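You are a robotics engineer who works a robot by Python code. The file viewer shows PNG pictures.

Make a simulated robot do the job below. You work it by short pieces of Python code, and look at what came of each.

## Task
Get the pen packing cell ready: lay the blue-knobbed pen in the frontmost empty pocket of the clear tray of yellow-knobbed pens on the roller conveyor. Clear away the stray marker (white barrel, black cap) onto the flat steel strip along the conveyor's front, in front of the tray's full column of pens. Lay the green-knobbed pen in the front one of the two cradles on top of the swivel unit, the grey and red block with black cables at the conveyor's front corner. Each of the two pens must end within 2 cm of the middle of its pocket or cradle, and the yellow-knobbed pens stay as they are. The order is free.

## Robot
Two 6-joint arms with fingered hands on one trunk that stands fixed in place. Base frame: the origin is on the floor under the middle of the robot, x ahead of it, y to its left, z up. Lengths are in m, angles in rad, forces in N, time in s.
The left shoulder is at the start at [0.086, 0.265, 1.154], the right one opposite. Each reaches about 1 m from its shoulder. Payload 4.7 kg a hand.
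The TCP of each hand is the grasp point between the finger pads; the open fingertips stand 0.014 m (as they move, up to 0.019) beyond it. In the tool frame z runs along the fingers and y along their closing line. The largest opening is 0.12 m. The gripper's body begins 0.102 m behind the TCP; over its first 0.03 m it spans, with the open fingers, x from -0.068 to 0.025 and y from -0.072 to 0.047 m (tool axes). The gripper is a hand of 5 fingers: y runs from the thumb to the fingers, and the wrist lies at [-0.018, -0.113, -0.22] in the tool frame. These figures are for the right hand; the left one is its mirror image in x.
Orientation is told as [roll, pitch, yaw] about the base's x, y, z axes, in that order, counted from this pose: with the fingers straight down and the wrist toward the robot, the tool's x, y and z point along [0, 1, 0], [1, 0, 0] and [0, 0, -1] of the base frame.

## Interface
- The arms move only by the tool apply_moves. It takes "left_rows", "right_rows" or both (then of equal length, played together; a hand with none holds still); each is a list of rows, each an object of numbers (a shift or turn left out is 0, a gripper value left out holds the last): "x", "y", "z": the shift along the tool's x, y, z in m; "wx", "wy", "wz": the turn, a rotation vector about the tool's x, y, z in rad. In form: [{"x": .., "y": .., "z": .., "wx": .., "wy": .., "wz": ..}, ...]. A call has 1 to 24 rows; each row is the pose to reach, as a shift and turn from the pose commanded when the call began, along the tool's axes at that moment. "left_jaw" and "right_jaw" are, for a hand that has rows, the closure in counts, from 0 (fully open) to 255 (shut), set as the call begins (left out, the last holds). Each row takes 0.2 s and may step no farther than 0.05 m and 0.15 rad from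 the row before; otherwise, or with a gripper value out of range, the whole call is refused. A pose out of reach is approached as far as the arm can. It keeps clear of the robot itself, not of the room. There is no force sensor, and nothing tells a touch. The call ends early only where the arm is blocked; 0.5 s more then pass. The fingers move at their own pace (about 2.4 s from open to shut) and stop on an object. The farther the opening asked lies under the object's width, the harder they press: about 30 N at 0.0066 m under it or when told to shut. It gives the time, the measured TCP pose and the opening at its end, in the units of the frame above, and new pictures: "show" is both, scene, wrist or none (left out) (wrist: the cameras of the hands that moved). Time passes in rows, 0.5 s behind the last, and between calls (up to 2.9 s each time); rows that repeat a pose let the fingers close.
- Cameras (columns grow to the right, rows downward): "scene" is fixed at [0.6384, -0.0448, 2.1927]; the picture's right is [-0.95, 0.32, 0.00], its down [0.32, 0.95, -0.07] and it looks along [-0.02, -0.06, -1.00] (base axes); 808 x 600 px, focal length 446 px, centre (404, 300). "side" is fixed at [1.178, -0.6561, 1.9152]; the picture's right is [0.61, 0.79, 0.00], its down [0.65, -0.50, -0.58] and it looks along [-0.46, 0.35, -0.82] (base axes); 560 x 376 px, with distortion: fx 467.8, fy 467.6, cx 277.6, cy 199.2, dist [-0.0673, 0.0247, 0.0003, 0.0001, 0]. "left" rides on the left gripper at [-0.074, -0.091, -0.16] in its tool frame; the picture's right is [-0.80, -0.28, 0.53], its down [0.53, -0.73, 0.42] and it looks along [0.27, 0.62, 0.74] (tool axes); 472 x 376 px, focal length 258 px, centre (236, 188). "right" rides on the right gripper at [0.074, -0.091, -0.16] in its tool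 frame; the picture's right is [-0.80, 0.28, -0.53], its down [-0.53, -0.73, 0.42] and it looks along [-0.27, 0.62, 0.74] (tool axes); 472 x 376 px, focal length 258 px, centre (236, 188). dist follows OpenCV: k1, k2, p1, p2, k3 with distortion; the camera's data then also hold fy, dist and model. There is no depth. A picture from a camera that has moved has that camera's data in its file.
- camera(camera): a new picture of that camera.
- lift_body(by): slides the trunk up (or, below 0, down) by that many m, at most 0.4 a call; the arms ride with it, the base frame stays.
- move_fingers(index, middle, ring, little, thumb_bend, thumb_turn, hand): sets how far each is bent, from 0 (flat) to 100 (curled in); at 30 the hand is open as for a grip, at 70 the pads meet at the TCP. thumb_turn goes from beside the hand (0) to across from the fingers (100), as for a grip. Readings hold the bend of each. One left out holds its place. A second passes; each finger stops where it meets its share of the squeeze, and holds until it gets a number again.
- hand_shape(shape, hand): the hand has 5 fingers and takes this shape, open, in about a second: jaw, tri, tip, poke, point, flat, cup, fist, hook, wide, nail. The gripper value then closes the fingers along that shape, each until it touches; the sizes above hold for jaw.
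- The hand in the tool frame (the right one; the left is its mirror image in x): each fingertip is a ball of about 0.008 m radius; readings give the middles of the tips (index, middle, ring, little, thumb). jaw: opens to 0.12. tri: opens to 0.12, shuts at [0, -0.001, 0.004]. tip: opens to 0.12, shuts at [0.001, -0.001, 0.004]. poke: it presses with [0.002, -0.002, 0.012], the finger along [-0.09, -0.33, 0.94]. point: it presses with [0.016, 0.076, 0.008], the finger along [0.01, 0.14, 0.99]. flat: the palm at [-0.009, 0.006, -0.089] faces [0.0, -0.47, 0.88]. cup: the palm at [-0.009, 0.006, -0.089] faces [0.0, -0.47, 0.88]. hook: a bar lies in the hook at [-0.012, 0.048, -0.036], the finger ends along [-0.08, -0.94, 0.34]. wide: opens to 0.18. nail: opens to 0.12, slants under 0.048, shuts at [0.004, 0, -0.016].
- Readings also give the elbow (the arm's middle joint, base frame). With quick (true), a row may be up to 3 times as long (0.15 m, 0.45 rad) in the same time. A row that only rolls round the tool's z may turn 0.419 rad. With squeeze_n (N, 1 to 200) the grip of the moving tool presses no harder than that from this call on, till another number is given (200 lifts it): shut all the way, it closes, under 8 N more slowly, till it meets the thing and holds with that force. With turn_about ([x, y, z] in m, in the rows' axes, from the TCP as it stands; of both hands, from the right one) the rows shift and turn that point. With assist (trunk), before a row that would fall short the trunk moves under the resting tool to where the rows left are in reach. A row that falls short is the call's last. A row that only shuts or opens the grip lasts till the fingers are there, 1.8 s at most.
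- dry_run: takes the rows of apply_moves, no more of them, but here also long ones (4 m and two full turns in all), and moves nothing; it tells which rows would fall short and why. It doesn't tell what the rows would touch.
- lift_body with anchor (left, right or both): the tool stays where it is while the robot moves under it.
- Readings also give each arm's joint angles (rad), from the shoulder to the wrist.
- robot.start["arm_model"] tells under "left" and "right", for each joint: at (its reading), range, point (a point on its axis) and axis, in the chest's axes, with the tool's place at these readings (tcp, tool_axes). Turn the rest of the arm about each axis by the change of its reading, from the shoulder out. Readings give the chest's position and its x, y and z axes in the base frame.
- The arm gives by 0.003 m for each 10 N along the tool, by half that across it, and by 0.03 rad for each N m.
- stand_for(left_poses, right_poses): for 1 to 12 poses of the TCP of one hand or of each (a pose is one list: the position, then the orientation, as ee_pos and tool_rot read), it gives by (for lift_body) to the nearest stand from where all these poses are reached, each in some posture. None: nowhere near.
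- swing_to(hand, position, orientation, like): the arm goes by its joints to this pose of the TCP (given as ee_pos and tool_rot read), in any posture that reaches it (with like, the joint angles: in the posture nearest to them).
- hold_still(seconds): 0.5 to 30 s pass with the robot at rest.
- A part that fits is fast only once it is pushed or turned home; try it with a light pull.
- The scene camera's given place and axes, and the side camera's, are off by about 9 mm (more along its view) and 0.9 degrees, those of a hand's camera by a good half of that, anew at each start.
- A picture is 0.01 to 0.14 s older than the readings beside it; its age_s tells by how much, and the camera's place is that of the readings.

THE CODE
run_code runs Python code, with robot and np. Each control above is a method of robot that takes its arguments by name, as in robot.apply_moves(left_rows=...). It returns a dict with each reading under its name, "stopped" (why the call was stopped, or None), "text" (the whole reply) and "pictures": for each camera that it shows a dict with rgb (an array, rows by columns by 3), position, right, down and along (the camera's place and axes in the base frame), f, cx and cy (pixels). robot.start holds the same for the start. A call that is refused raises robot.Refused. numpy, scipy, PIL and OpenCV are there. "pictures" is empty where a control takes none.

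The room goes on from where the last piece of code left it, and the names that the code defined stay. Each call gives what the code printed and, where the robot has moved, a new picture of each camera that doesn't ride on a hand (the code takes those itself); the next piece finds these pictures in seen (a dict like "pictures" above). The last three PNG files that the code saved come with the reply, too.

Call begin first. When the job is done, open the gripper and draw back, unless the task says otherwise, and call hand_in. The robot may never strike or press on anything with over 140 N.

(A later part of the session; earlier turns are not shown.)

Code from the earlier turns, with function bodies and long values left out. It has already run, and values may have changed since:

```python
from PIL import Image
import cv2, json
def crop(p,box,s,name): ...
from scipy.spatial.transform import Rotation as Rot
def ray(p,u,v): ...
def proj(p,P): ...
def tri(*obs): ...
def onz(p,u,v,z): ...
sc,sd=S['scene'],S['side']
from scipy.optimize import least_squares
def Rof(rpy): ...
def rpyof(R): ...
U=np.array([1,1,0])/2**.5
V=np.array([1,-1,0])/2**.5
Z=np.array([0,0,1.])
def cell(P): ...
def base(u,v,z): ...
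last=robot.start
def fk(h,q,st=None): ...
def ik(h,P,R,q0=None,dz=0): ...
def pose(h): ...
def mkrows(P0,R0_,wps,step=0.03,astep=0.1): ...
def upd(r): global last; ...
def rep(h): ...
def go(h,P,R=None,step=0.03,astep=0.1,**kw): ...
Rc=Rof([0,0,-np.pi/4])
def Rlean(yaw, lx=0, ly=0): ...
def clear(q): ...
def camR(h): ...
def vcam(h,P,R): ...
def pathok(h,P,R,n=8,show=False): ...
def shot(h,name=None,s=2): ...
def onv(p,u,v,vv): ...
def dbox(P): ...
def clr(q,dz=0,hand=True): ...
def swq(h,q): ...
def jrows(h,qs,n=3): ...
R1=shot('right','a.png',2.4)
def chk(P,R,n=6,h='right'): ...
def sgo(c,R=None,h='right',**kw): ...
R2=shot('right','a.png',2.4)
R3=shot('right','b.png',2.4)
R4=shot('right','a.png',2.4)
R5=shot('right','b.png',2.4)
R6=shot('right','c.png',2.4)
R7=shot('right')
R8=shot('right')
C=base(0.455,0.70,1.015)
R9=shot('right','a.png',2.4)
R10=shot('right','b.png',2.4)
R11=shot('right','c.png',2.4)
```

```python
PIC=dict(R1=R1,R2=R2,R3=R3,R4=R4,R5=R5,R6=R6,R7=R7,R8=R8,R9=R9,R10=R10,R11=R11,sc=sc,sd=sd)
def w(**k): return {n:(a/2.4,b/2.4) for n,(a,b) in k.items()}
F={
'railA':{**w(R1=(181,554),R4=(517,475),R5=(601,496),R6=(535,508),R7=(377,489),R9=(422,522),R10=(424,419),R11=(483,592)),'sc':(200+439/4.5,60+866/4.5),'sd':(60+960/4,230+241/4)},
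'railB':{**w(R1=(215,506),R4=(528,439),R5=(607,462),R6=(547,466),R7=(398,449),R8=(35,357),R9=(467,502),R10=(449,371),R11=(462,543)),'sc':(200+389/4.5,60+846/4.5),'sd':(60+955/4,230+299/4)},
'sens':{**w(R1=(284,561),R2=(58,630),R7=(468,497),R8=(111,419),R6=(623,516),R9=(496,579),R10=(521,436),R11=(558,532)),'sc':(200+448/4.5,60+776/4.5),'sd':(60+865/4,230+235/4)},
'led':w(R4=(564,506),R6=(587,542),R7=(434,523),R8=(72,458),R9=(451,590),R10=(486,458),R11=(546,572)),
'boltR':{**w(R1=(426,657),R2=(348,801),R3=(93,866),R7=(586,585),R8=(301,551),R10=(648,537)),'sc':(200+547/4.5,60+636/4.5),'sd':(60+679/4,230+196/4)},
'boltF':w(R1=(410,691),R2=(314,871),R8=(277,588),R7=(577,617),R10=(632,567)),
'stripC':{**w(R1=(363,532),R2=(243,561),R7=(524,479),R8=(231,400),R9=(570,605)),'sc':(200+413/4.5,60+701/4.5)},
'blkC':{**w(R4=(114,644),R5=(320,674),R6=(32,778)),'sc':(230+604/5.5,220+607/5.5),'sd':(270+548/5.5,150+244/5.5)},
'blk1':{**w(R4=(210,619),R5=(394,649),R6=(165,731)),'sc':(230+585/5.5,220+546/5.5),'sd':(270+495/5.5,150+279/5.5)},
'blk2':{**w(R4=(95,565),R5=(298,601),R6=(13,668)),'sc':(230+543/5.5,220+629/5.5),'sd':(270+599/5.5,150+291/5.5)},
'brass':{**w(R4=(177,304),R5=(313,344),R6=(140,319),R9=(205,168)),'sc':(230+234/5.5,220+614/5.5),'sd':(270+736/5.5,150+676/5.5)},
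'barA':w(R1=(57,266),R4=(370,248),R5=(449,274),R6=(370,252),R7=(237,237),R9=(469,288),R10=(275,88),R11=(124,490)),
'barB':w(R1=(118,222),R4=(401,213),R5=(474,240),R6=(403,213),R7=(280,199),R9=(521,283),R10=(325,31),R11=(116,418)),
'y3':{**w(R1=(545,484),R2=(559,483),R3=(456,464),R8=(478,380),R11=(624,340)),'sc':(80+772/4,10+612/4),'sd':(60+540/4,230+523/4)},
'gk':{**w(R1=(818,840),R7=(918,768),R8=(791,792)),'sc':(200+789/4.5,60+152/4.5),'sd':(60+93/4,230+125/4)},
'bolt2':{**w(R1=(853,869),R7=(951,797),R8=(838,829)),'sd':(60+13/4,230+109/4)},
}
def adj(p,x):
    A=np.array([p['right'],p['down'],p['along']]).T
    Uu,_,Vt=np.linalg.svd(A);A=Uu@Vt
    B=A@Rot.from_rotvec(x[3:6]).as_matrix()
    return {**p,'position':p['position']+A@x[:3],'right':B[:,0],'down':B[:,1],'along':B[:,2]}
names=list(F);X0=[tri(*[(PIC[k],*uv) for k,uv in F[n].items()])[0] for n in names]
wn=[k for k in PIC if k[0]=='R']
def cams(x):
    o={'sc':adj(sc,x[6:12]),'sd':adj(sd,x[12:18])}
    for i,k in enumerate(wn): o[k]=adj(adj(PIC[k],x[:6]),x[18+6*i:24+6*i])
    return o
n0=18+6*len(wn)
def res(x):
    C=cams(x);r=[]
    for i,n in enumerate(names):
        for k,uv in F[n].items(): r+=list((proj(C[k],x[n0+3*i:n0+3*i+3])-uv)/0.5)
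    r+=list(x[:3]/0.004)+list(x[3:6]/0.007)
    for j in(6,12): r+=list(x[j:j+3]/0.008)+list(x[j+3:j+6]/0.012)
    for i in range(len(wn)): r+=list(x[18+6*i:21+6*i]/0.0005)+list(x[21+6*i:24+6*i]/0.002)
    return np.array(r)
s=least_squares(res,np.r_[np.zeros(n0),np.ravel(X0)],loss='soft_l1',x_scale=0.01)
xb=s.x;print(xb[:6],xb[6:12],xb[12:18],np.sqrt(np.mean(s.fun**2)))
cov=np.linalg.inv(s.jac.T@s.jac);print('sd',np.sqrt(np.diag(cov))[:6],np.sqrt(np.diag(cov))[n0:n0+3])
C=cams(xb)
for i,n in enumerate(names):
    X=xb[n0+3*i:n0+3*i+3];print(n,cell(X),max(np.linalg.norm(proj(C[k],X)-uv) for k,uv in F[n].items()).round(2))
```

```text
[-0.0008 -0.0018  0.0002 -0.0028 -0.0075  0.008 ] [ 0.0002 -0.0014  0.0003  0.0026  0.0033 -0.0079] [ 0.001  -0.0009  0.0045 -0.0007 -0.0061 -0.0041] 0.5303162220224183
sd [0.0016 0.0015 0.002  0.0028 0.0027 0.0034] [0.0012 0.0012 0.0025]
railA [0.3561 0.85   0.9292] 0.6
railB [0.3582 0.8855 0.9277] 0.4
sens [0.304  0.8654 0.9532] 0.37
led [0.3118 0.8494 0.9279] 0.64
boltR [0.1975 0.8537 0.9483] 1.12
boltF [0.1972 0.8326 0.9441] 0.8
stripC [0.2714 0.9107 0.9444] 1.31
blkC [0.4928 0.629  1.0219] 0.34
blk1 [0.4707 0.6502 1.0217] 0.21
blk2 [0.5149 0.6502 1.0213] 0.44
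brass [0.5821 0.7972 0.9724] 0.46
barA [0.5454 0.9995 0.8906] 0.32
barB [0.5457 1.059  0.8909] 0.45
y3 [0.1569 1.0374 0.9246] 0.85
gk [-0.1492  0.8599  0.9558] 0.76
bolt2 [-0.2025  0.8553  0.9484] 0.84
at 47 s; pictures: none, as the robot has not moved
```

```python
def cal(p,k='right'):
    return adj(p,{'right':xb[:6],'scene':xb[6:12],'side':xb[12:18],'left':np.zeros(6)}[k])
def T_(**k):
    X,e=tri(*[(C[n],*uv) for n,uv in k.items()]);return cell(X),e
def a4(x,y): return (80+x/6.5,130+y/6.5)
def a5(x,y): return (140+x/6.5,145+y/6.5)
print('+u far prong',T_(R4=a4(238,472),R5=a5(286,474),**w(R6=(257,550),R9=(52,253))))
print('+u near prong',T_(R4=a4(143,595),R5=a5(226,597),**w(R6=(207,615))))
print('-u far prong',T_(R4=a4(553,667),**w(R6=(401,635),R7=(134,602),R9=(102,400))))
print('-u near prong',T_(R4=a4(480,808),**w(R6=(369,704),R7=(87,663),R9=(13,412))))
print('flat corner +u far',T_(R4=a4(250,558),R5=a5(282,552),**w(R6=(264,586))))
print('flat corner +u near',T_(R4=a4(188,645),R5=a5(245,640),**w(R6=(232,630))))
print('rear +u far prong',T_(R4=a4(423,215),R5=a5(405,225),**w(R6=(343,425),R7=(92,398),R10=(64,373),R11=(277,794))))
def ortho(p,z,ur,vr,res=0.0003,grid=0.02,name=None):
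    us=np.arange(ur[1],ur[0],-res);vs=np.arange(vr[1],vr[0],-res)
    uu,vv=np.meshgrid(us,vs);P=uu[...,None]*U+vv[...,None]*V+z*Z
    q=P-p['position'];zz=q@p['along'];x=q@p['right']/zz;y=q@p['down']/zz
    if 'dist' in p:
        k1,k2=p['dist'][:2];r2=x*x+y*y;sx=1+k1*r2+k2*r2*r2;x=x*sx;y=y*sx
    im=cv2.remap(p['rgb'],(p['cx']+p['f']*x-0.5).astype('f4'),(p['cy']+p['f']*y-0.5).astype('f4'),cv2.INTER_CUBIC)
    ov=im.copy()
    for u in np.arange(np.ceil(ur[0]/grid)*grid,ur[1],grid):
        c=int((ur[1]-u)/res);cv2.line(ov,(c,0),(c,im.shape[0]),(255,60,60),1);cv2.putText(im,f'{u:.2f}',(c+2,12),0,0.4,(255,255,0),1);cv2.putText(ov,f'{u:.2f}',(c+2,12),0,0.4,(255,255,0),1)
    for v in np.arange(np.ceil(vr[0]/grid)*grid,vr[1],grid):
        c=int((vr[1]-v)/res);cv2.line(ov,(0,c),(im.shape[1],c),(255,60,60),1);cv2.putText(im,f'{v:.2f}',(2,c-2),0,0.4,(255,255,0),1);cv2.putText(ov,f'{v:.2f}',(2,c-2),0,0.4,(255,255,0),1)
    im=cv2.addWeighted(im,0.6,ov,0.4,0)
    if name: Image.fromarray(im).save(name)
    return im
Image.fromarray(np.hstack([ortho(C[k],1.017,(0.37,0.55),(0.62,0.86)) for k in('R6','R4')])).save('a.png')
ortho(C['R8'],0.9535,(-0.22,0.30),(0.80,0.93),res=0.0004,name='b.png')
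Image.fromarray(np.vstack([ortho(C[k],0.922,(-0.02,0.36),(0.90,1.08),res=0.00035) for k in('R8','R2')])).save('c.png')
```

```text
+u far prong (array([0.4782, 0.7083, 1.0299]), [0.0001, 0.0002, 0.0002, 0.0001])
+u near prong (array([0.4788, 0.6816, 1.0348]), [0.0005, 0.0003, 0.0005])
-u far prong (array([0.4182, 0.7079, 1.0218]), [0.0002, 0.0006, 0.0004, 0.0007])
-u near prong (array([0.418 , 0.6822, 1.0215]), [0.0011, 0.0013, 0.0011, 0.0018])
flat corner +u far (array([0.4699, 0.7024, 1.0156]), [0.0001, 0.0004, 0.0005])
flat corner +u near (array([0.4701, 0.6835, 1.0195]), [0.0002, 0.0008, 0.0009])
rear +u far prong (array([0.4786, 0.7686, 1.0297]), [0.0001, 0.0005, 0.0007, 0.0003, 0.0002, 0.0009])
at 47 s; pictures: a.png, b.png, c.png
```

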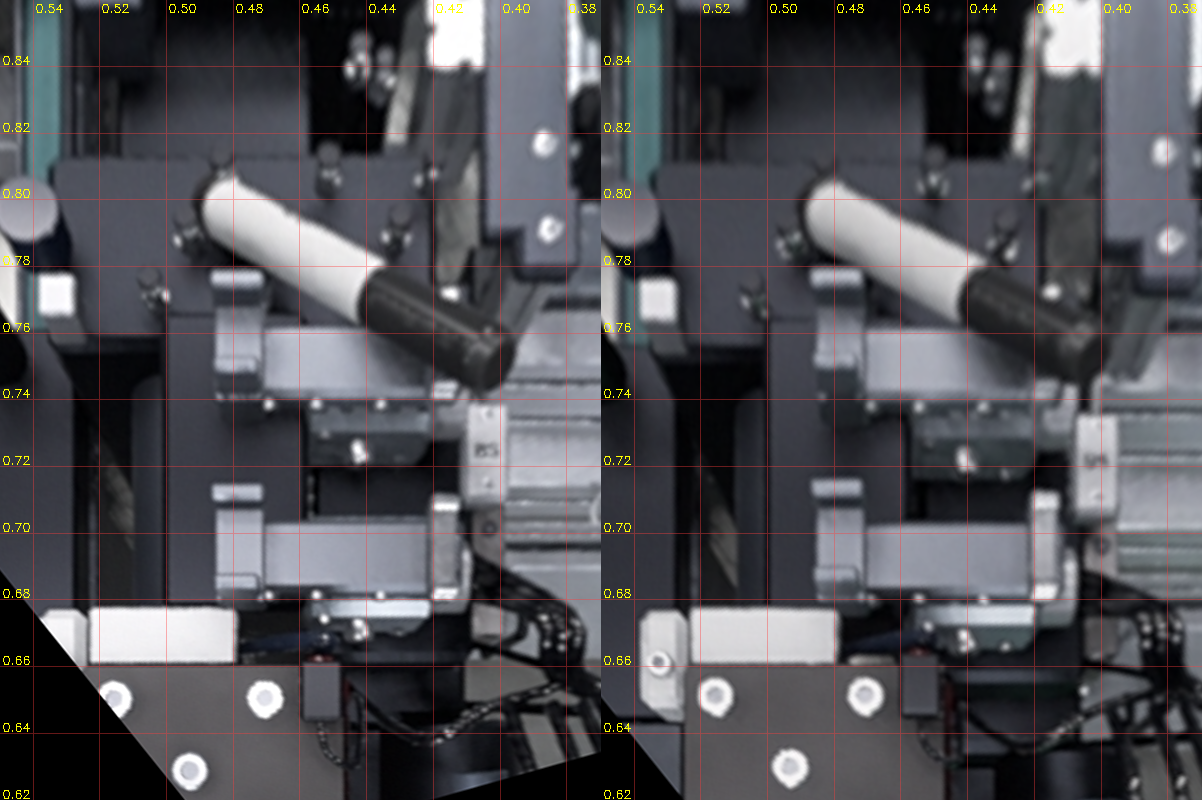

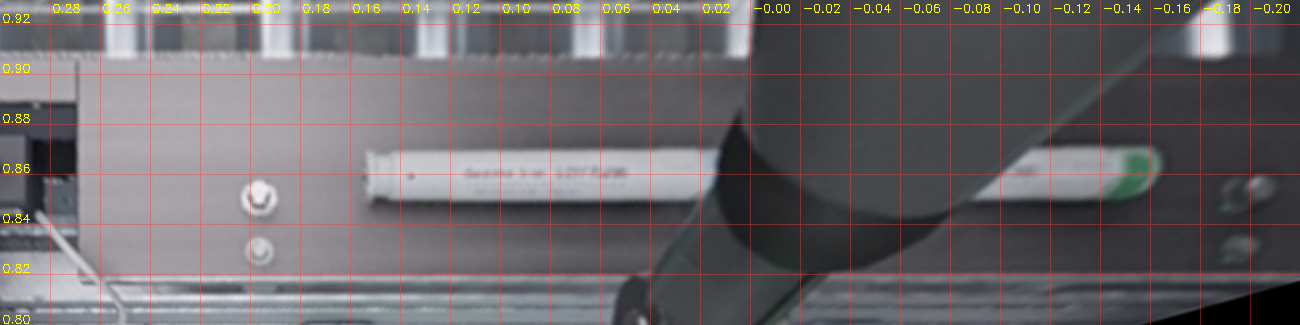

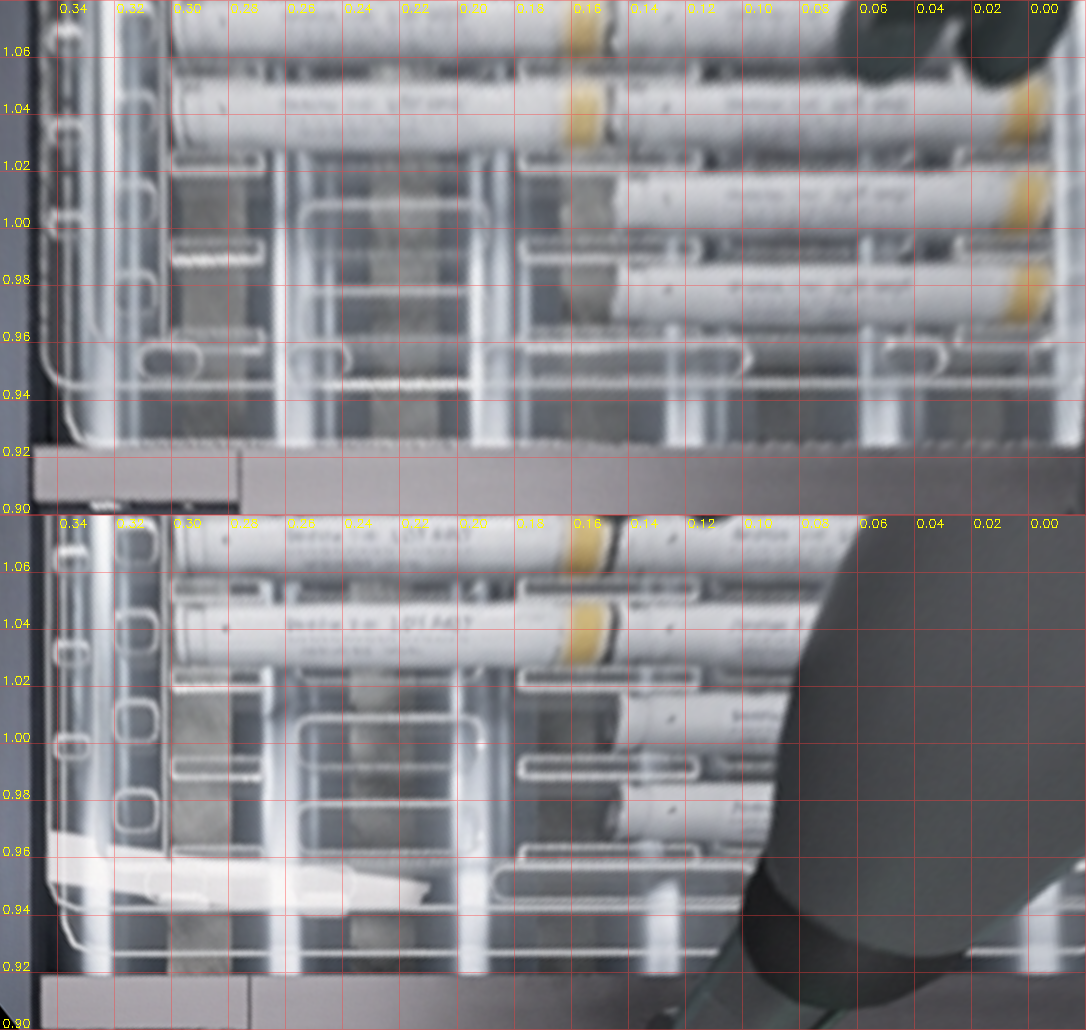

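```python
sgo((0.14,0.84,1.08),Rc,astep=0.14)
def jaw(c,n=1,**kw):
    r=upd(robot.apply_moves(right_rows=[{'x':0.0}]*n,right_jaw=int(c),**kw))
    print(c,last['right_gripper_width'],last['right_bend'],last['right_fingertips']);return r
ims=[]
for shp in('tri','tip','nail'):
    r=upd(robot.hand_shape(shape=shp,hand='right'));print(shp,last['right_gripper_width'],last['right_bend'],last['right_fingertips'])
    for c in(160,190,215):
        jaw(c)
    ims.append(shot('right')['rgb'])
crop(np.hstack(ims),(0,0,472*3,376),1.2,'a.png')
```

```text
right t 50.4 pos [0.6899, -0.4966, 1.0811] cell [0.1367 0.839  1.0811] rot [0.003, -0.001, -0.788] w 0.1197 elbow [0.3042, -0.4756, 1.1547] q [0.489, 0.564, 0.0, 1.679, 0.093, -1.714, 0.826] stopped None
tri 0.1186 [31.0, 30.0, 92.0, 93.0, 31.0, 97.0] [[0.01, 0.0683, 0.0042], [-0.0102, 0.0676, 0.0048], [-0.03, -0.009, -0.0595], [-0.0434, -0.0112, -0.0682], [0.0001, -0.0693, 0.0017]]
160 0.0446 [55.0, 55.0, 95.0, 96.0, 55.0, 100.0] [[0.0097, 0.0312, 0.0046], [-0.0092, 0.0304, 0.0045], [-0.0304, -0.0089, -0.0659], [-0.0432, -0.0105, -0.0735], [-0.0001, -0.0313, 0.0036]]
190 0.0302 [60.0, 60.0, 95.0, 96.0, 60.0, 100.0] [[0.0106, 0.0234, 0.005], [-0.0104, 0.0227, 0.0051], [-0.0304, -0.0089, -0.0659], [-0.0446, -0.0101, -0.0737], [-0.0002, -0.0239, 0.0039]]
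215 0.0188 [64.0, 64.0, 95.0, 96.0, 64.0, 100.0] [[0.0112, 0.017, 0.0044], [-0.0097, 0.0182, 0.0047], [-0.0304, -0.0089, -0.0659], [-0.0433, -0.0105, -0.0743], [-0.0002, -0.0194, 0.0028]]
tip 0.1144 [31.0, 91.0, 95.0, 96.0, 32.0, 98.0] [[0.0007, 0.0656, 0.0042], [-0.0098, -0.0047, -0.0504], [-0.0304, -0.0089, -0.0659], [-0.0433, -0.0105, -0.0743], [-0.0003, -0.0676, 0.003]]
160 0.0442 [56.0, 93.0, 95.0, 96.0, 55.0, 100.0] [[0.0002, 0.0289, 0.0049], [-0.0109, -0.0043, -0.0558], [-0.0287, -0.0077, -0.0664], [-0.0433, -0.0105, -0.0743], [-0.0001, -0.0317, 0.003]]
190 0.0291 [61.0, 93.0, 95.0, 96.0, 60.0, 100.0] [[-0.0007, 0.0216, 0.0041], [-0.0109, -0.0043, -0.0558], [-0.0298, -0.0084, -0.0658], [-0.0433, -0.0105, -0.0743], [-0.0001, -0.0235, 0.0032]]
215 0.016 [67.0, 93.0, 95.0, 96.0, 65.0, 100.0] [[0.0015, 0.0133, 0.0043], [-0.0105, -0.0037, -0.0572], [-0.0302, -0.0079, -0.0664], [-0.0433, -0.0105, -0.0743], [-0.0001, -0.0146, 0.003]]
nail 0.1108 [32.0, 93.0, 95.0, 96.0, 34.0, 98.0] [[-0.0004, 0.0629, 0.0052], [-0.0106, -0.0042, -0.0555], [-0.0305, -0.0083, -0.0667], [-0.0425, -0.0101, -0.0716], [-0.0008, -0.0682, 0.0024]]
160 0.0444 [65.0, 93.0, 95.0, 96.0, 45.0, 100.0] [[0.0019, 0.0307, -0.0153], [-0.0106, -0.0042, -0.0555], [-0.0285, -0.0078, -0.066], [-0.0425, -0.0101, -0.0716], [0.0016, -0.032, -0.0163]]
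190 0.0311 [71.0, 93.0, 95.0, 96.0, 48.0, 100.0] [[0.0016, 0.0243, -0.0146], [-0.0101, -0.0052, -0.0558], [-0.0285, -0.0078, -0.066], [-0.0434, -0.0098, -0.0738], [0.0025, -0.0248, -0.0162]]
215 0.0182 [72.0, 93.0, 95.0, 96.0, 48.0, 100.0] [[0.0033, 0.0174, -0.0147], [-0.0101, -0.0052, -0.0558], [-0.0285, -0.0078, -0.066], [-0.0432, -0.0096, -0.0728], [0.0039, -0.0187, -0.0164]]
at 68 s; pictures: scene, side, a.png
```

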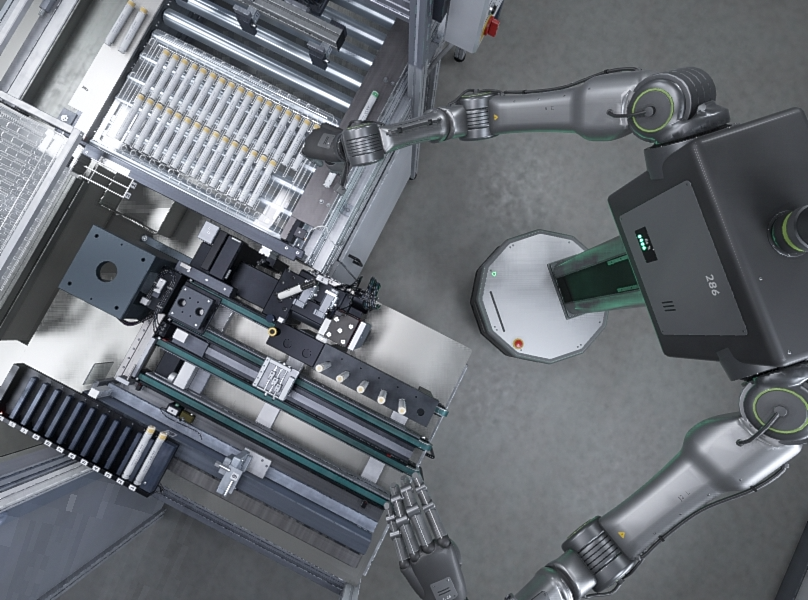

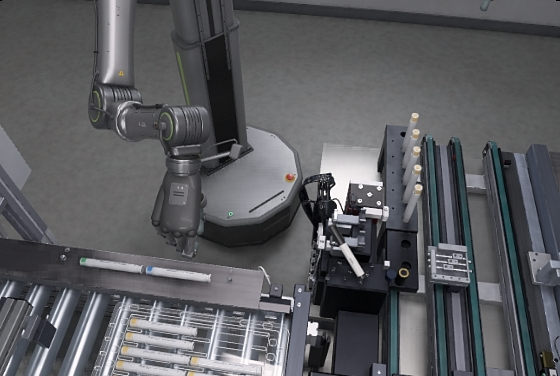

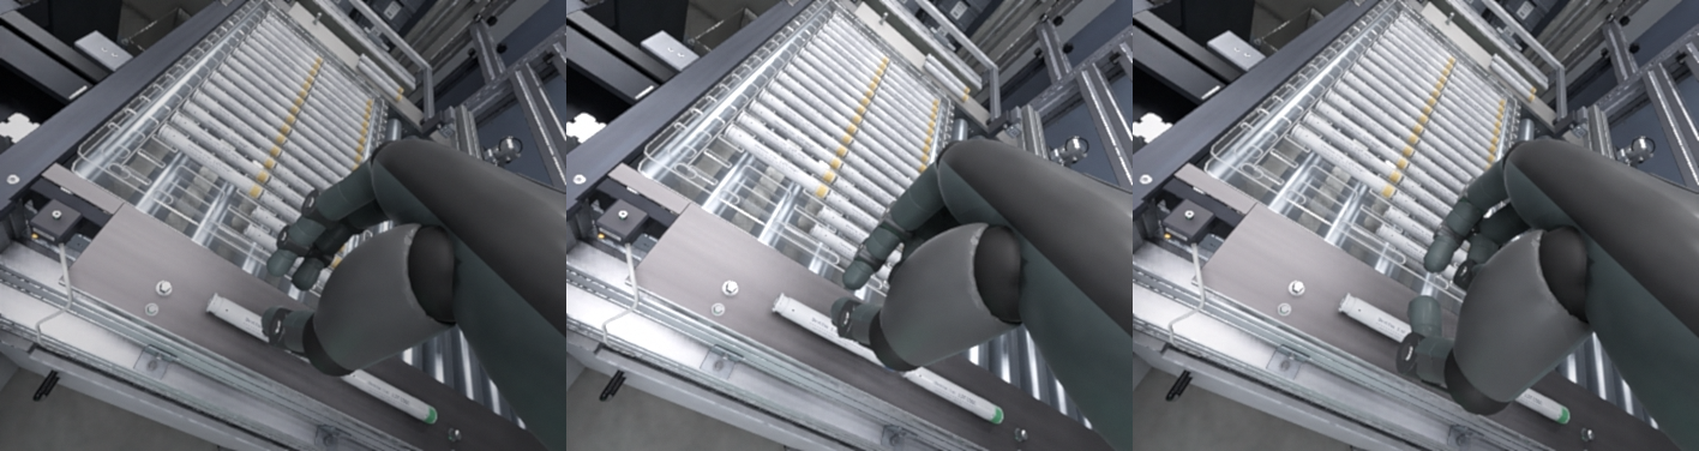

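```python
r=upd(robot.hand_shape(shape='tri',hand='right'));jaw(160)
sgo((0.078,0.86,1.0),Rc)
sgo((0.078,0.86,0.98),Rc)
def tips(h='right'):
    P,R=pose(h);return np.array([cell(P+R@np.array(t)) for t in last[h+'_fingertips']])
def mark(p,pts,name,s=2.4,box=None,col=(255,0,0)):
    im=cv2.resize(p['rgb'],None,fx=s,fy=s,interpolation=cv2.INTER_CUBIC)
    for c in pts:
        u,v=proj(p,base(*c))*s;cv2.circle(im,(int(round(u)),int(round(v))),3,col,-1)
    if box: im=im[int(box[1]*s):int(box[3]*s),int(box[0]*s):int(box[2]*s)]
    Image.fromarray(im).save(name)
B1=cal(shot('right'));print(tips())
mark(B1,list(tips()[[0,1,4]])+[(u,0.86,0.953) for u in(0.154,0.116,0.078,0.04,0.002)],'a.png')
ortho(B1,0.953,(-0.02,0.22),(0.81,0.92),res=0.0002,name='b.png');
```

```text
160 0.0452 [55.0, 55.0, 95.0, 96.0, 55.0, 100.0] [[0.0103, 0.0313, 0.005], [-0.0097, 0.0318, 0.0051], [-0.0303, -0.0091, -0.0652], [-0.0432, -0.0096, -0.0728], [0.0004, -0.0314, 0.0044]]
right t 71.8 pos [0.6641, -0.5536, 0.9993] cell [0.0781 0.861  0.9993] rot [0.003, 0.003, -0.786] w 0.0457 elbow [0.2509, -0.5029, 1.1419] q [0.356, 0.611, 0.0, 1.567, 0.141, -1.477, 0.834] stopped None
right t 73.2 pos [0.6629, -0.5521, 0.9787] cell [0.0783 0.8591 0.9787] rot [-0.006, 0.001, -0.788] w 0.0457 elbow [0.2473, -0.4914, 1.132] q [0.346, 0.583, 0.0, 1.536, 0.106, -1.438, 0.829] stopped None
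[[0.0885 0.8905 0.9736]
 [0.0685 0.8909 0.9736]
 [0.0494 0.852  1.0449]
 [0.0356 0.8495 1.0518]
 [0.0787 0.8275 0.9752]]
at 73 s; pictures: scene, side, a.png, b.png
```

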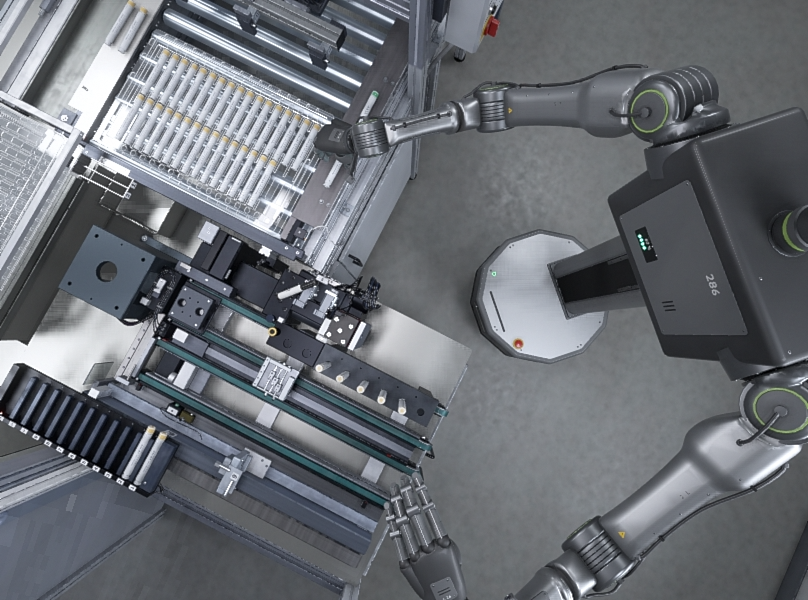

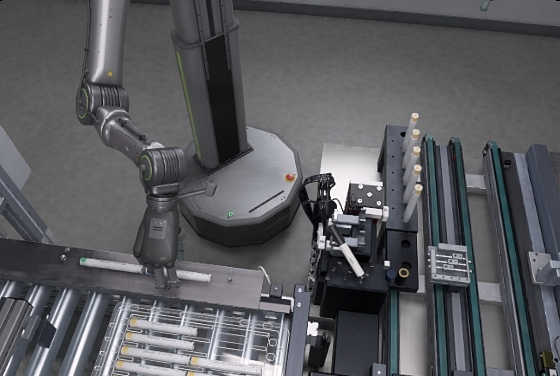

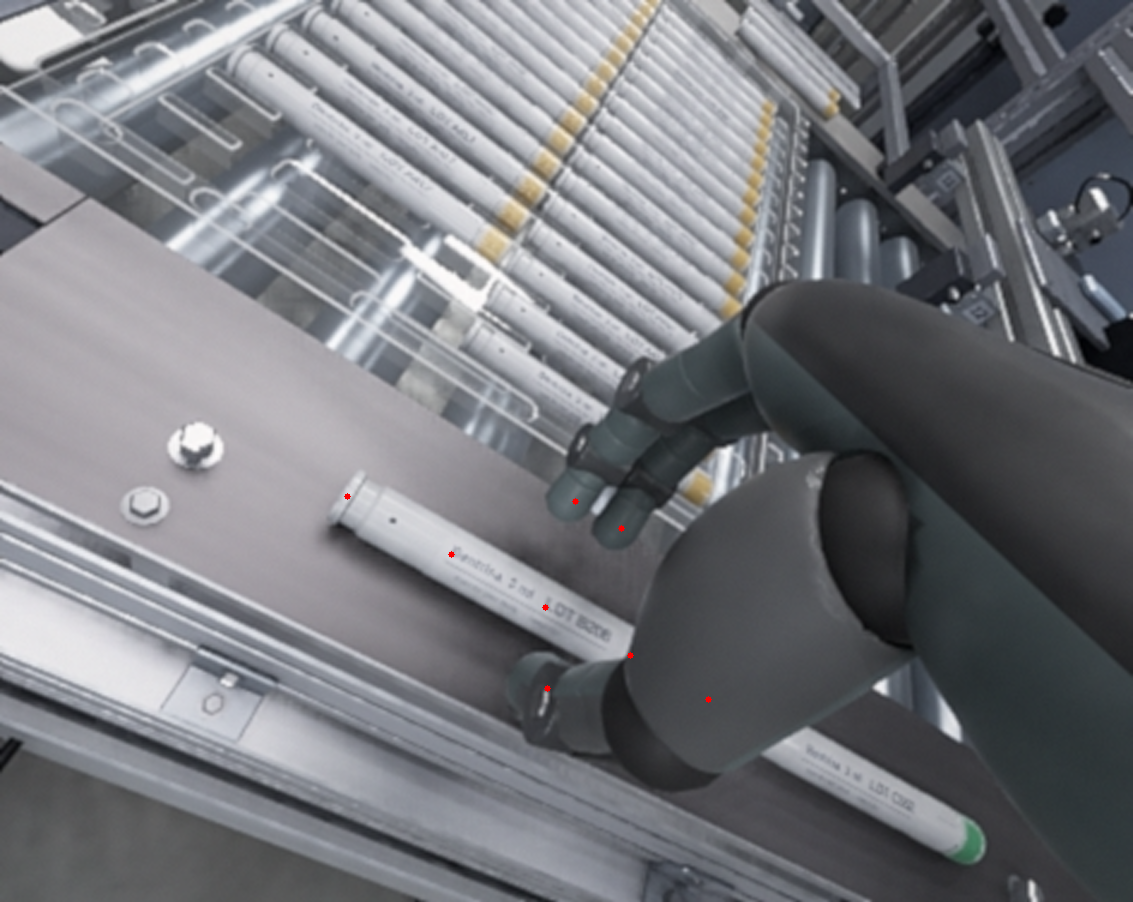

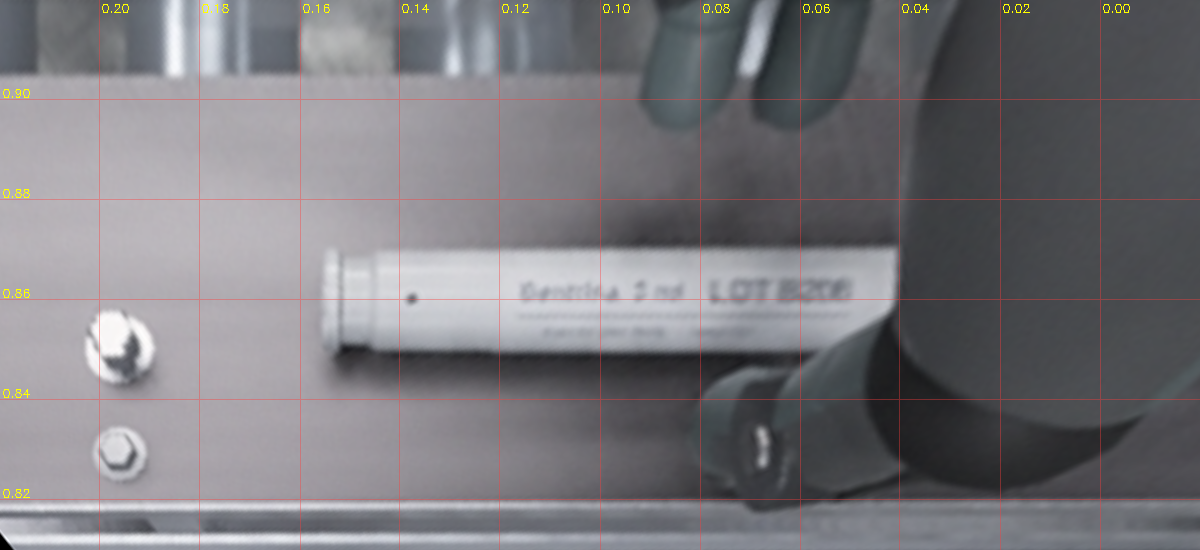

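```python
jaw(180)
sgo((0.078,0.86,0.963),Rc,step=0.006)
def nudge(du=0,dv=0,dz=0,n=1,**kw):
    P,R=pose('right');d=R.T@base(du,dv,dz)
    rows=[dict(x=float(d[0]*(i+1)/n),y=float(d[1]*(i+1)/n),z=float(d[2]*(i+1)/n)) for i in range(n)]
    r=upd(robot.apply_moves(right_rows=rows,**kw))
    print(cell(last['right_ee_pos']),last['right_tool_rot'],last['right_gripper_width'],'tipz',tips()[[0,1,4],2],last['stopped']);return r
for i in range(4): nudge(dz=-0.0015)
B2=cal(shot('right'));crop(B2,(130,160,330,350),5,'a.png')
```

```text
180 0.0343 [58.0, 59.0, 95.0, 96.0, 59.0, 100.0] [[0.0113, 0.0255, 0.0049], [-0.01, 0.026, 0.0053], [-0.0303, -0.009, -0.067], [-0.0432, -0.0096, -0.0728], [0.0001, -0.0269, 0.0036]]
right t 75.6 pos [0.6649, -0.5518, 0.9632] cell [0.08   0.8603 0.9632] rot [0.0, -0.001, -0.781] w 0.0343 elbow [0.2412, -0.4877, 1.1286] q [0.335, 0.571, 0.0, 1.506, 0.101, -1.391, 0.826] stopped None
[0.0803 0.8605 0.9633] [0.002, -0.001, -0.783] 0.0343 tipz [0.9584 0.958  0.9597] None
[0.0786 0.8606 0.9611] [0.002, -0.001, -0.783] 0.0343 tipz [0.9562 0.9558 0.9575] None
[0.0797 0.8599 0.96  ] [0.002, -0.001, -0.783] 0.0343 tipz [0.9551 0.9547 0.9564] None
[0.0805 0.8591 0.9595] [0.002, -0.001, -0.783] 0.0347 tipz [0.9546 0.9542 0.9568] None
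at 78 s; pictures: scene, side, a.png
```

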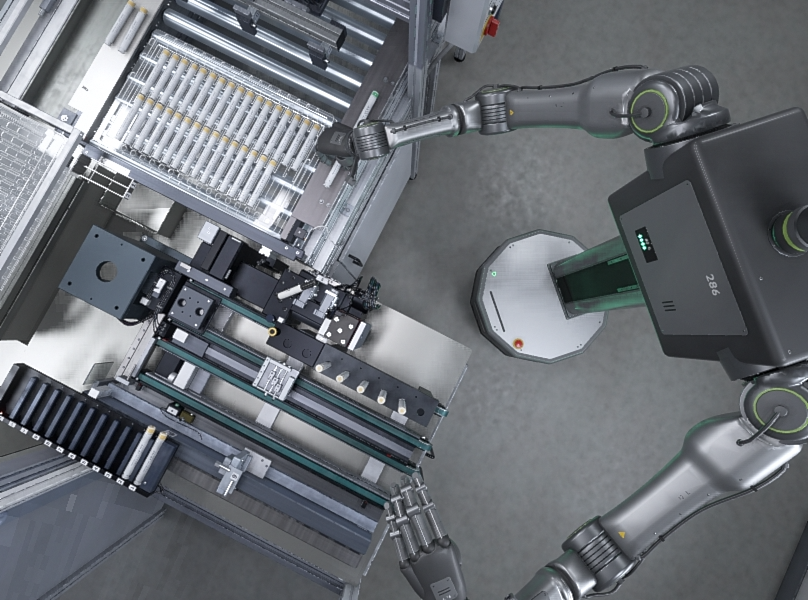

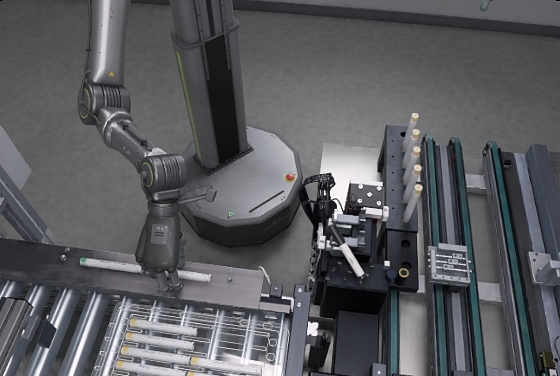

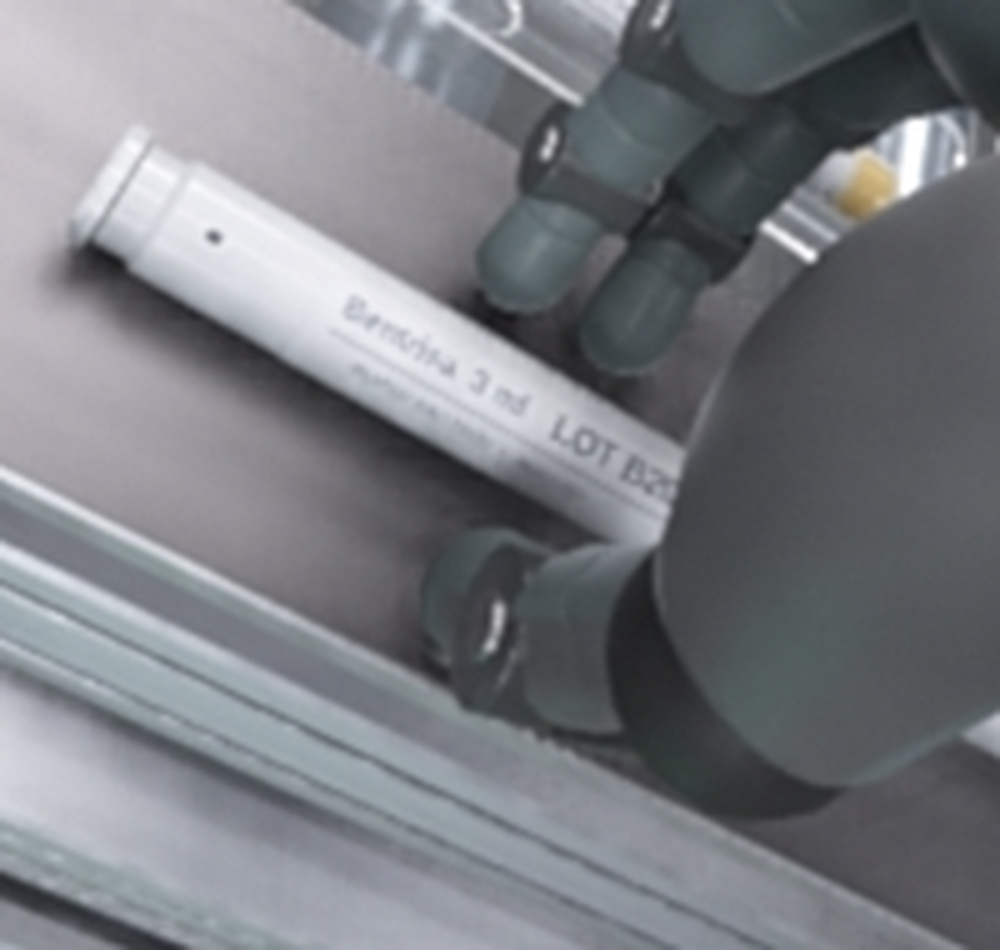

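```python
for i in range(2): nudge(dz=-0.0015); print(last['right_bend'],last['right_fingertips'])
```

```text
[0.0806 0.8591 0.9594] [0.002, -0.001, -0.783] 0.0348 tipz [0.9545 0.9541 0.9567] None
[58.0, 59.0, 95.0, 96.0, 58.0, 100.0] [[0.0113, 0.0255, 0.0049], [-0.01, 0.026, 0.0053], [-0.0303, -0.009, -0.067], [-0.0432, -0.0096, -0.0728], [0.0002, -0.0273, 0.0027]]
[0.0808 0.8592 0.9593] [0.003, -0.001, -0.781] 0.0353 tipz [0.954  0.954  0.9564] None
[58.0, 59.0, 95.0, 96.0, 58.0, 100.0] [[0.0098, 0.0257, 0.0054], [-0.01, 0.026, 0.0053], [-0.0303, -0.009, -0.067], [-0.0432, -0.0096, -0.0728], [-0.0012, -0.0269, 0.0029]]
at 79 s; pictures: scene, side
```

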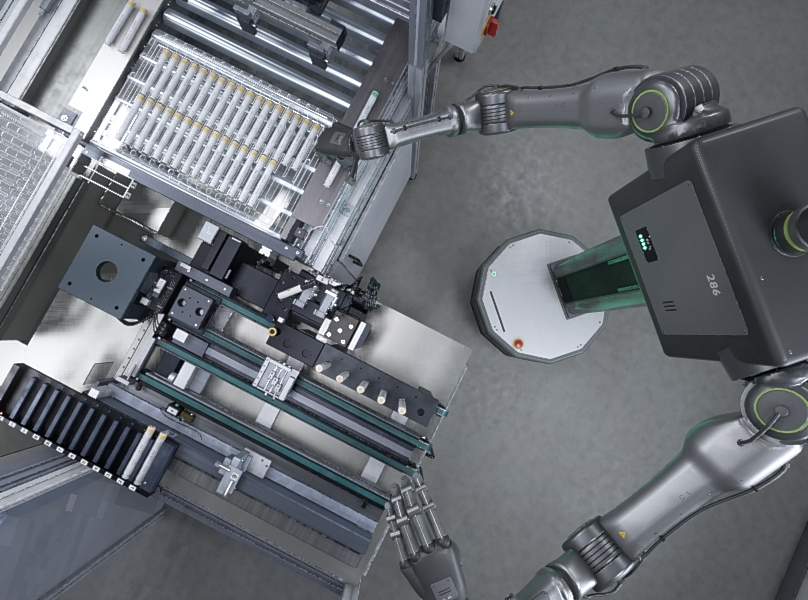

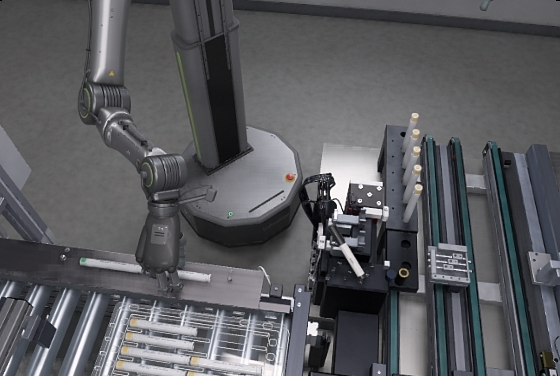

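```python
nudge(dz=0.005,n=2)
jaw(255,n=3,squeeze_n=8)
jaw(255,n=3)
B3=cal(shot('right'));crop(B3,(130,160,330,350),5,'a.png')
nudge(dz=0.03,n=5)
B4=cal(shot('right'));crop(B4,(130,160,330,350),5,'b.png')
```

```text
[0.0791 0.8598 0.961 ] [0.002, -0.001, -0.782] 0.0357 tipz [0.9564 0.9557 0.9581] None
255 0.0145 [67.0, 67.0, 100.0, 100.0, 64.0, 100.0] [[0.0104, 0.0134, 0.0047], [-0.0115, 0.0125, 0.0039], [-0.0289, -0.0072, -0.075], [-0.0423, -0.009, -0.0819], [0.0, -0.0193, 0.0029]]
255 0.0145 [67.0, 67.0, 100.0, 100.0, 64.0, 100.0] [[0.0104, 0.0134, 0.0047], [-0.0115, 0.0125, 0.0039], [-0.0298, -0.0055, -0.0784], [-0.044, -0.0061, -0.0847], [0.0, -0.0193, 0.0029]]
[0.0801 0.8595 0.9914] [0.002, -0.001, -0.782] 0.0136 tipz [0.9867 0.9867 0.9881] None
at 85 s; pictures: scene, side, a.png, b.png
```

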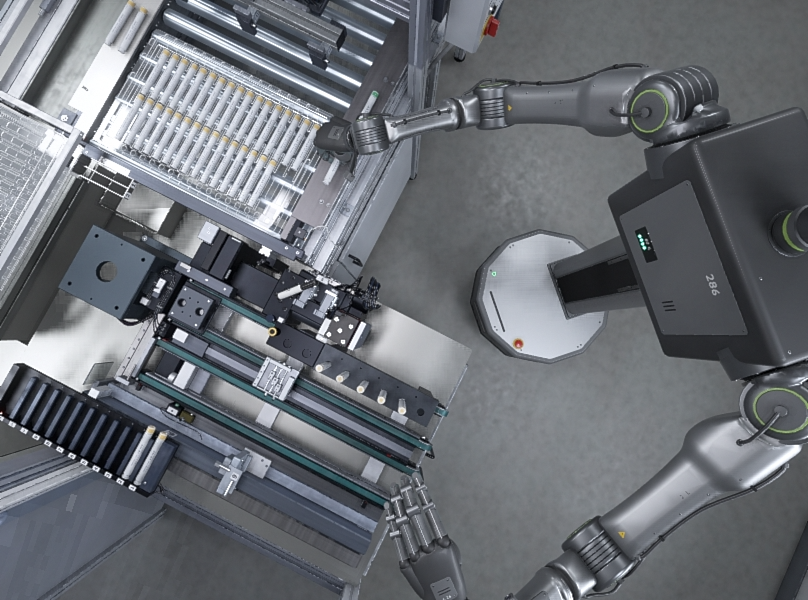

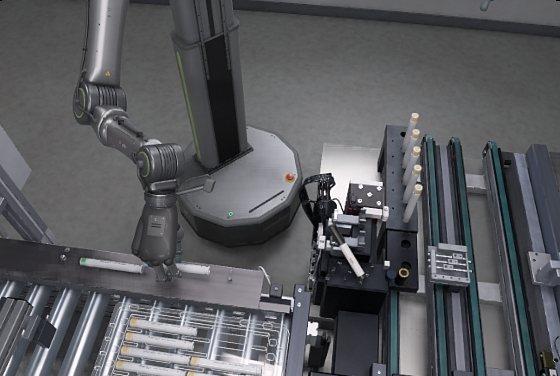

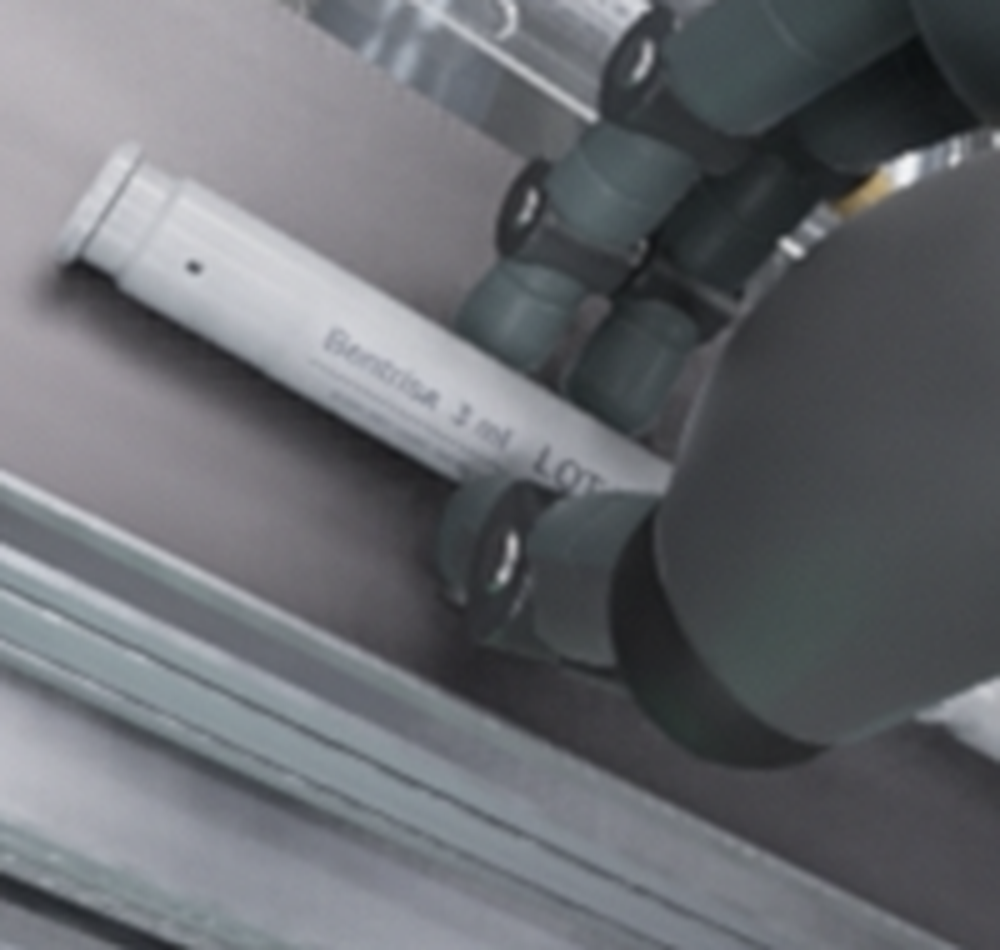

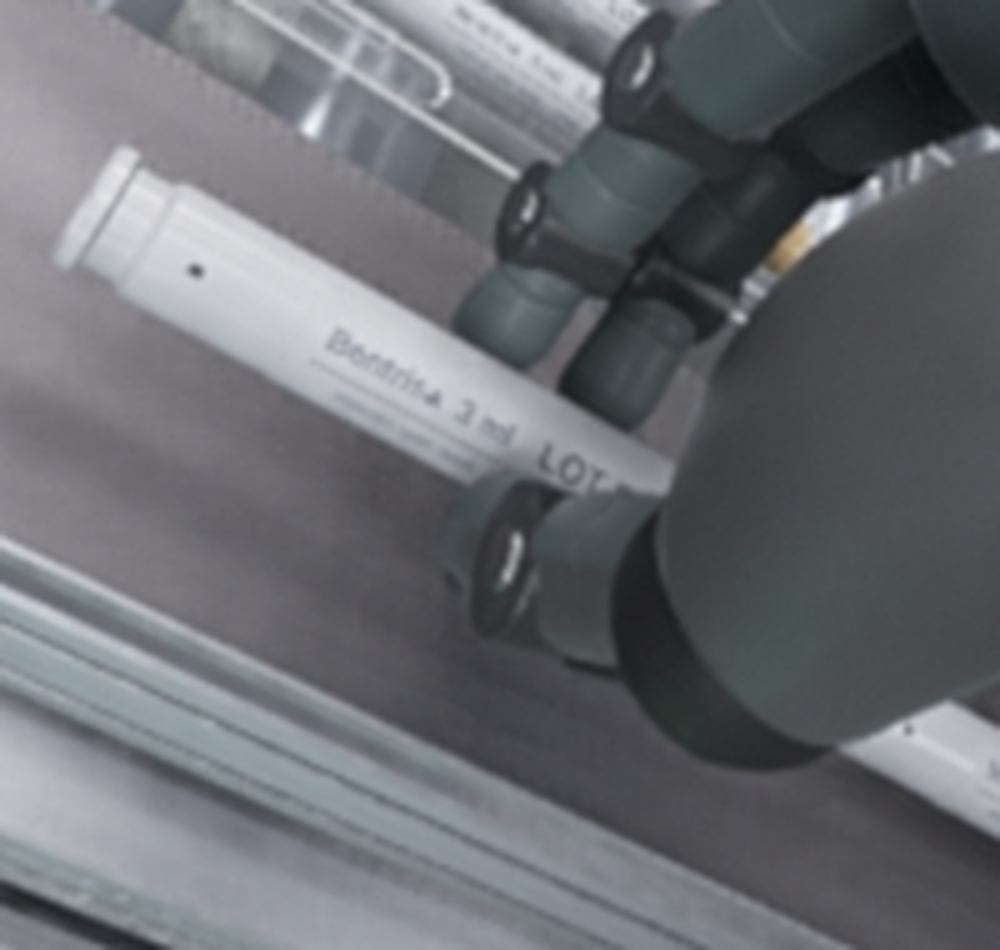

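```python
sgo((0.223,0.9795,0.99),Rc,step=0.02)
sgo((0.223,0.9795,0.955),Rc,step=0.01)
B5=cal(shot('right','a.png',2.4));zt=last['right_ee_pos'][2]
Image.fromarray(np.vstack([ortho(B5,z,(0.10,0.34),(0.94,1.06),res=0.00022) for z in(zt-0.006,0.922)])).save('b.png')
crop(robot.camera(camera='side')['pictures']['side'],(120,280,300,376),6,'c.png')
```

```text
right t 87.9 pos [0.8495, -0.5331, 0.9899] cell [0.2237 0.9776 0.9899] rot [0.002, -0.001, -0.781] w 0.0142 elbow [0.4253, -0.4058, 1.2452] q [0.866, 0.471, 0.0, 0.653, -0.014, -1.058, 0.752] stopped None
right t 89.2 pos [0.8527, -0.5372, 0.9526] cell [0.2231 0.9828 0.9526] rot [-0.007, -0.002, -0.788] w 0.0142 elbow [0.4519, -0.3926, 1.2701] q [0.944, 0.45, 0.0, 0.379, -0.061, -0.867, 0.785] stopped None
at 89 s; pictures: scene, side, a.png, b.png, c.png
```

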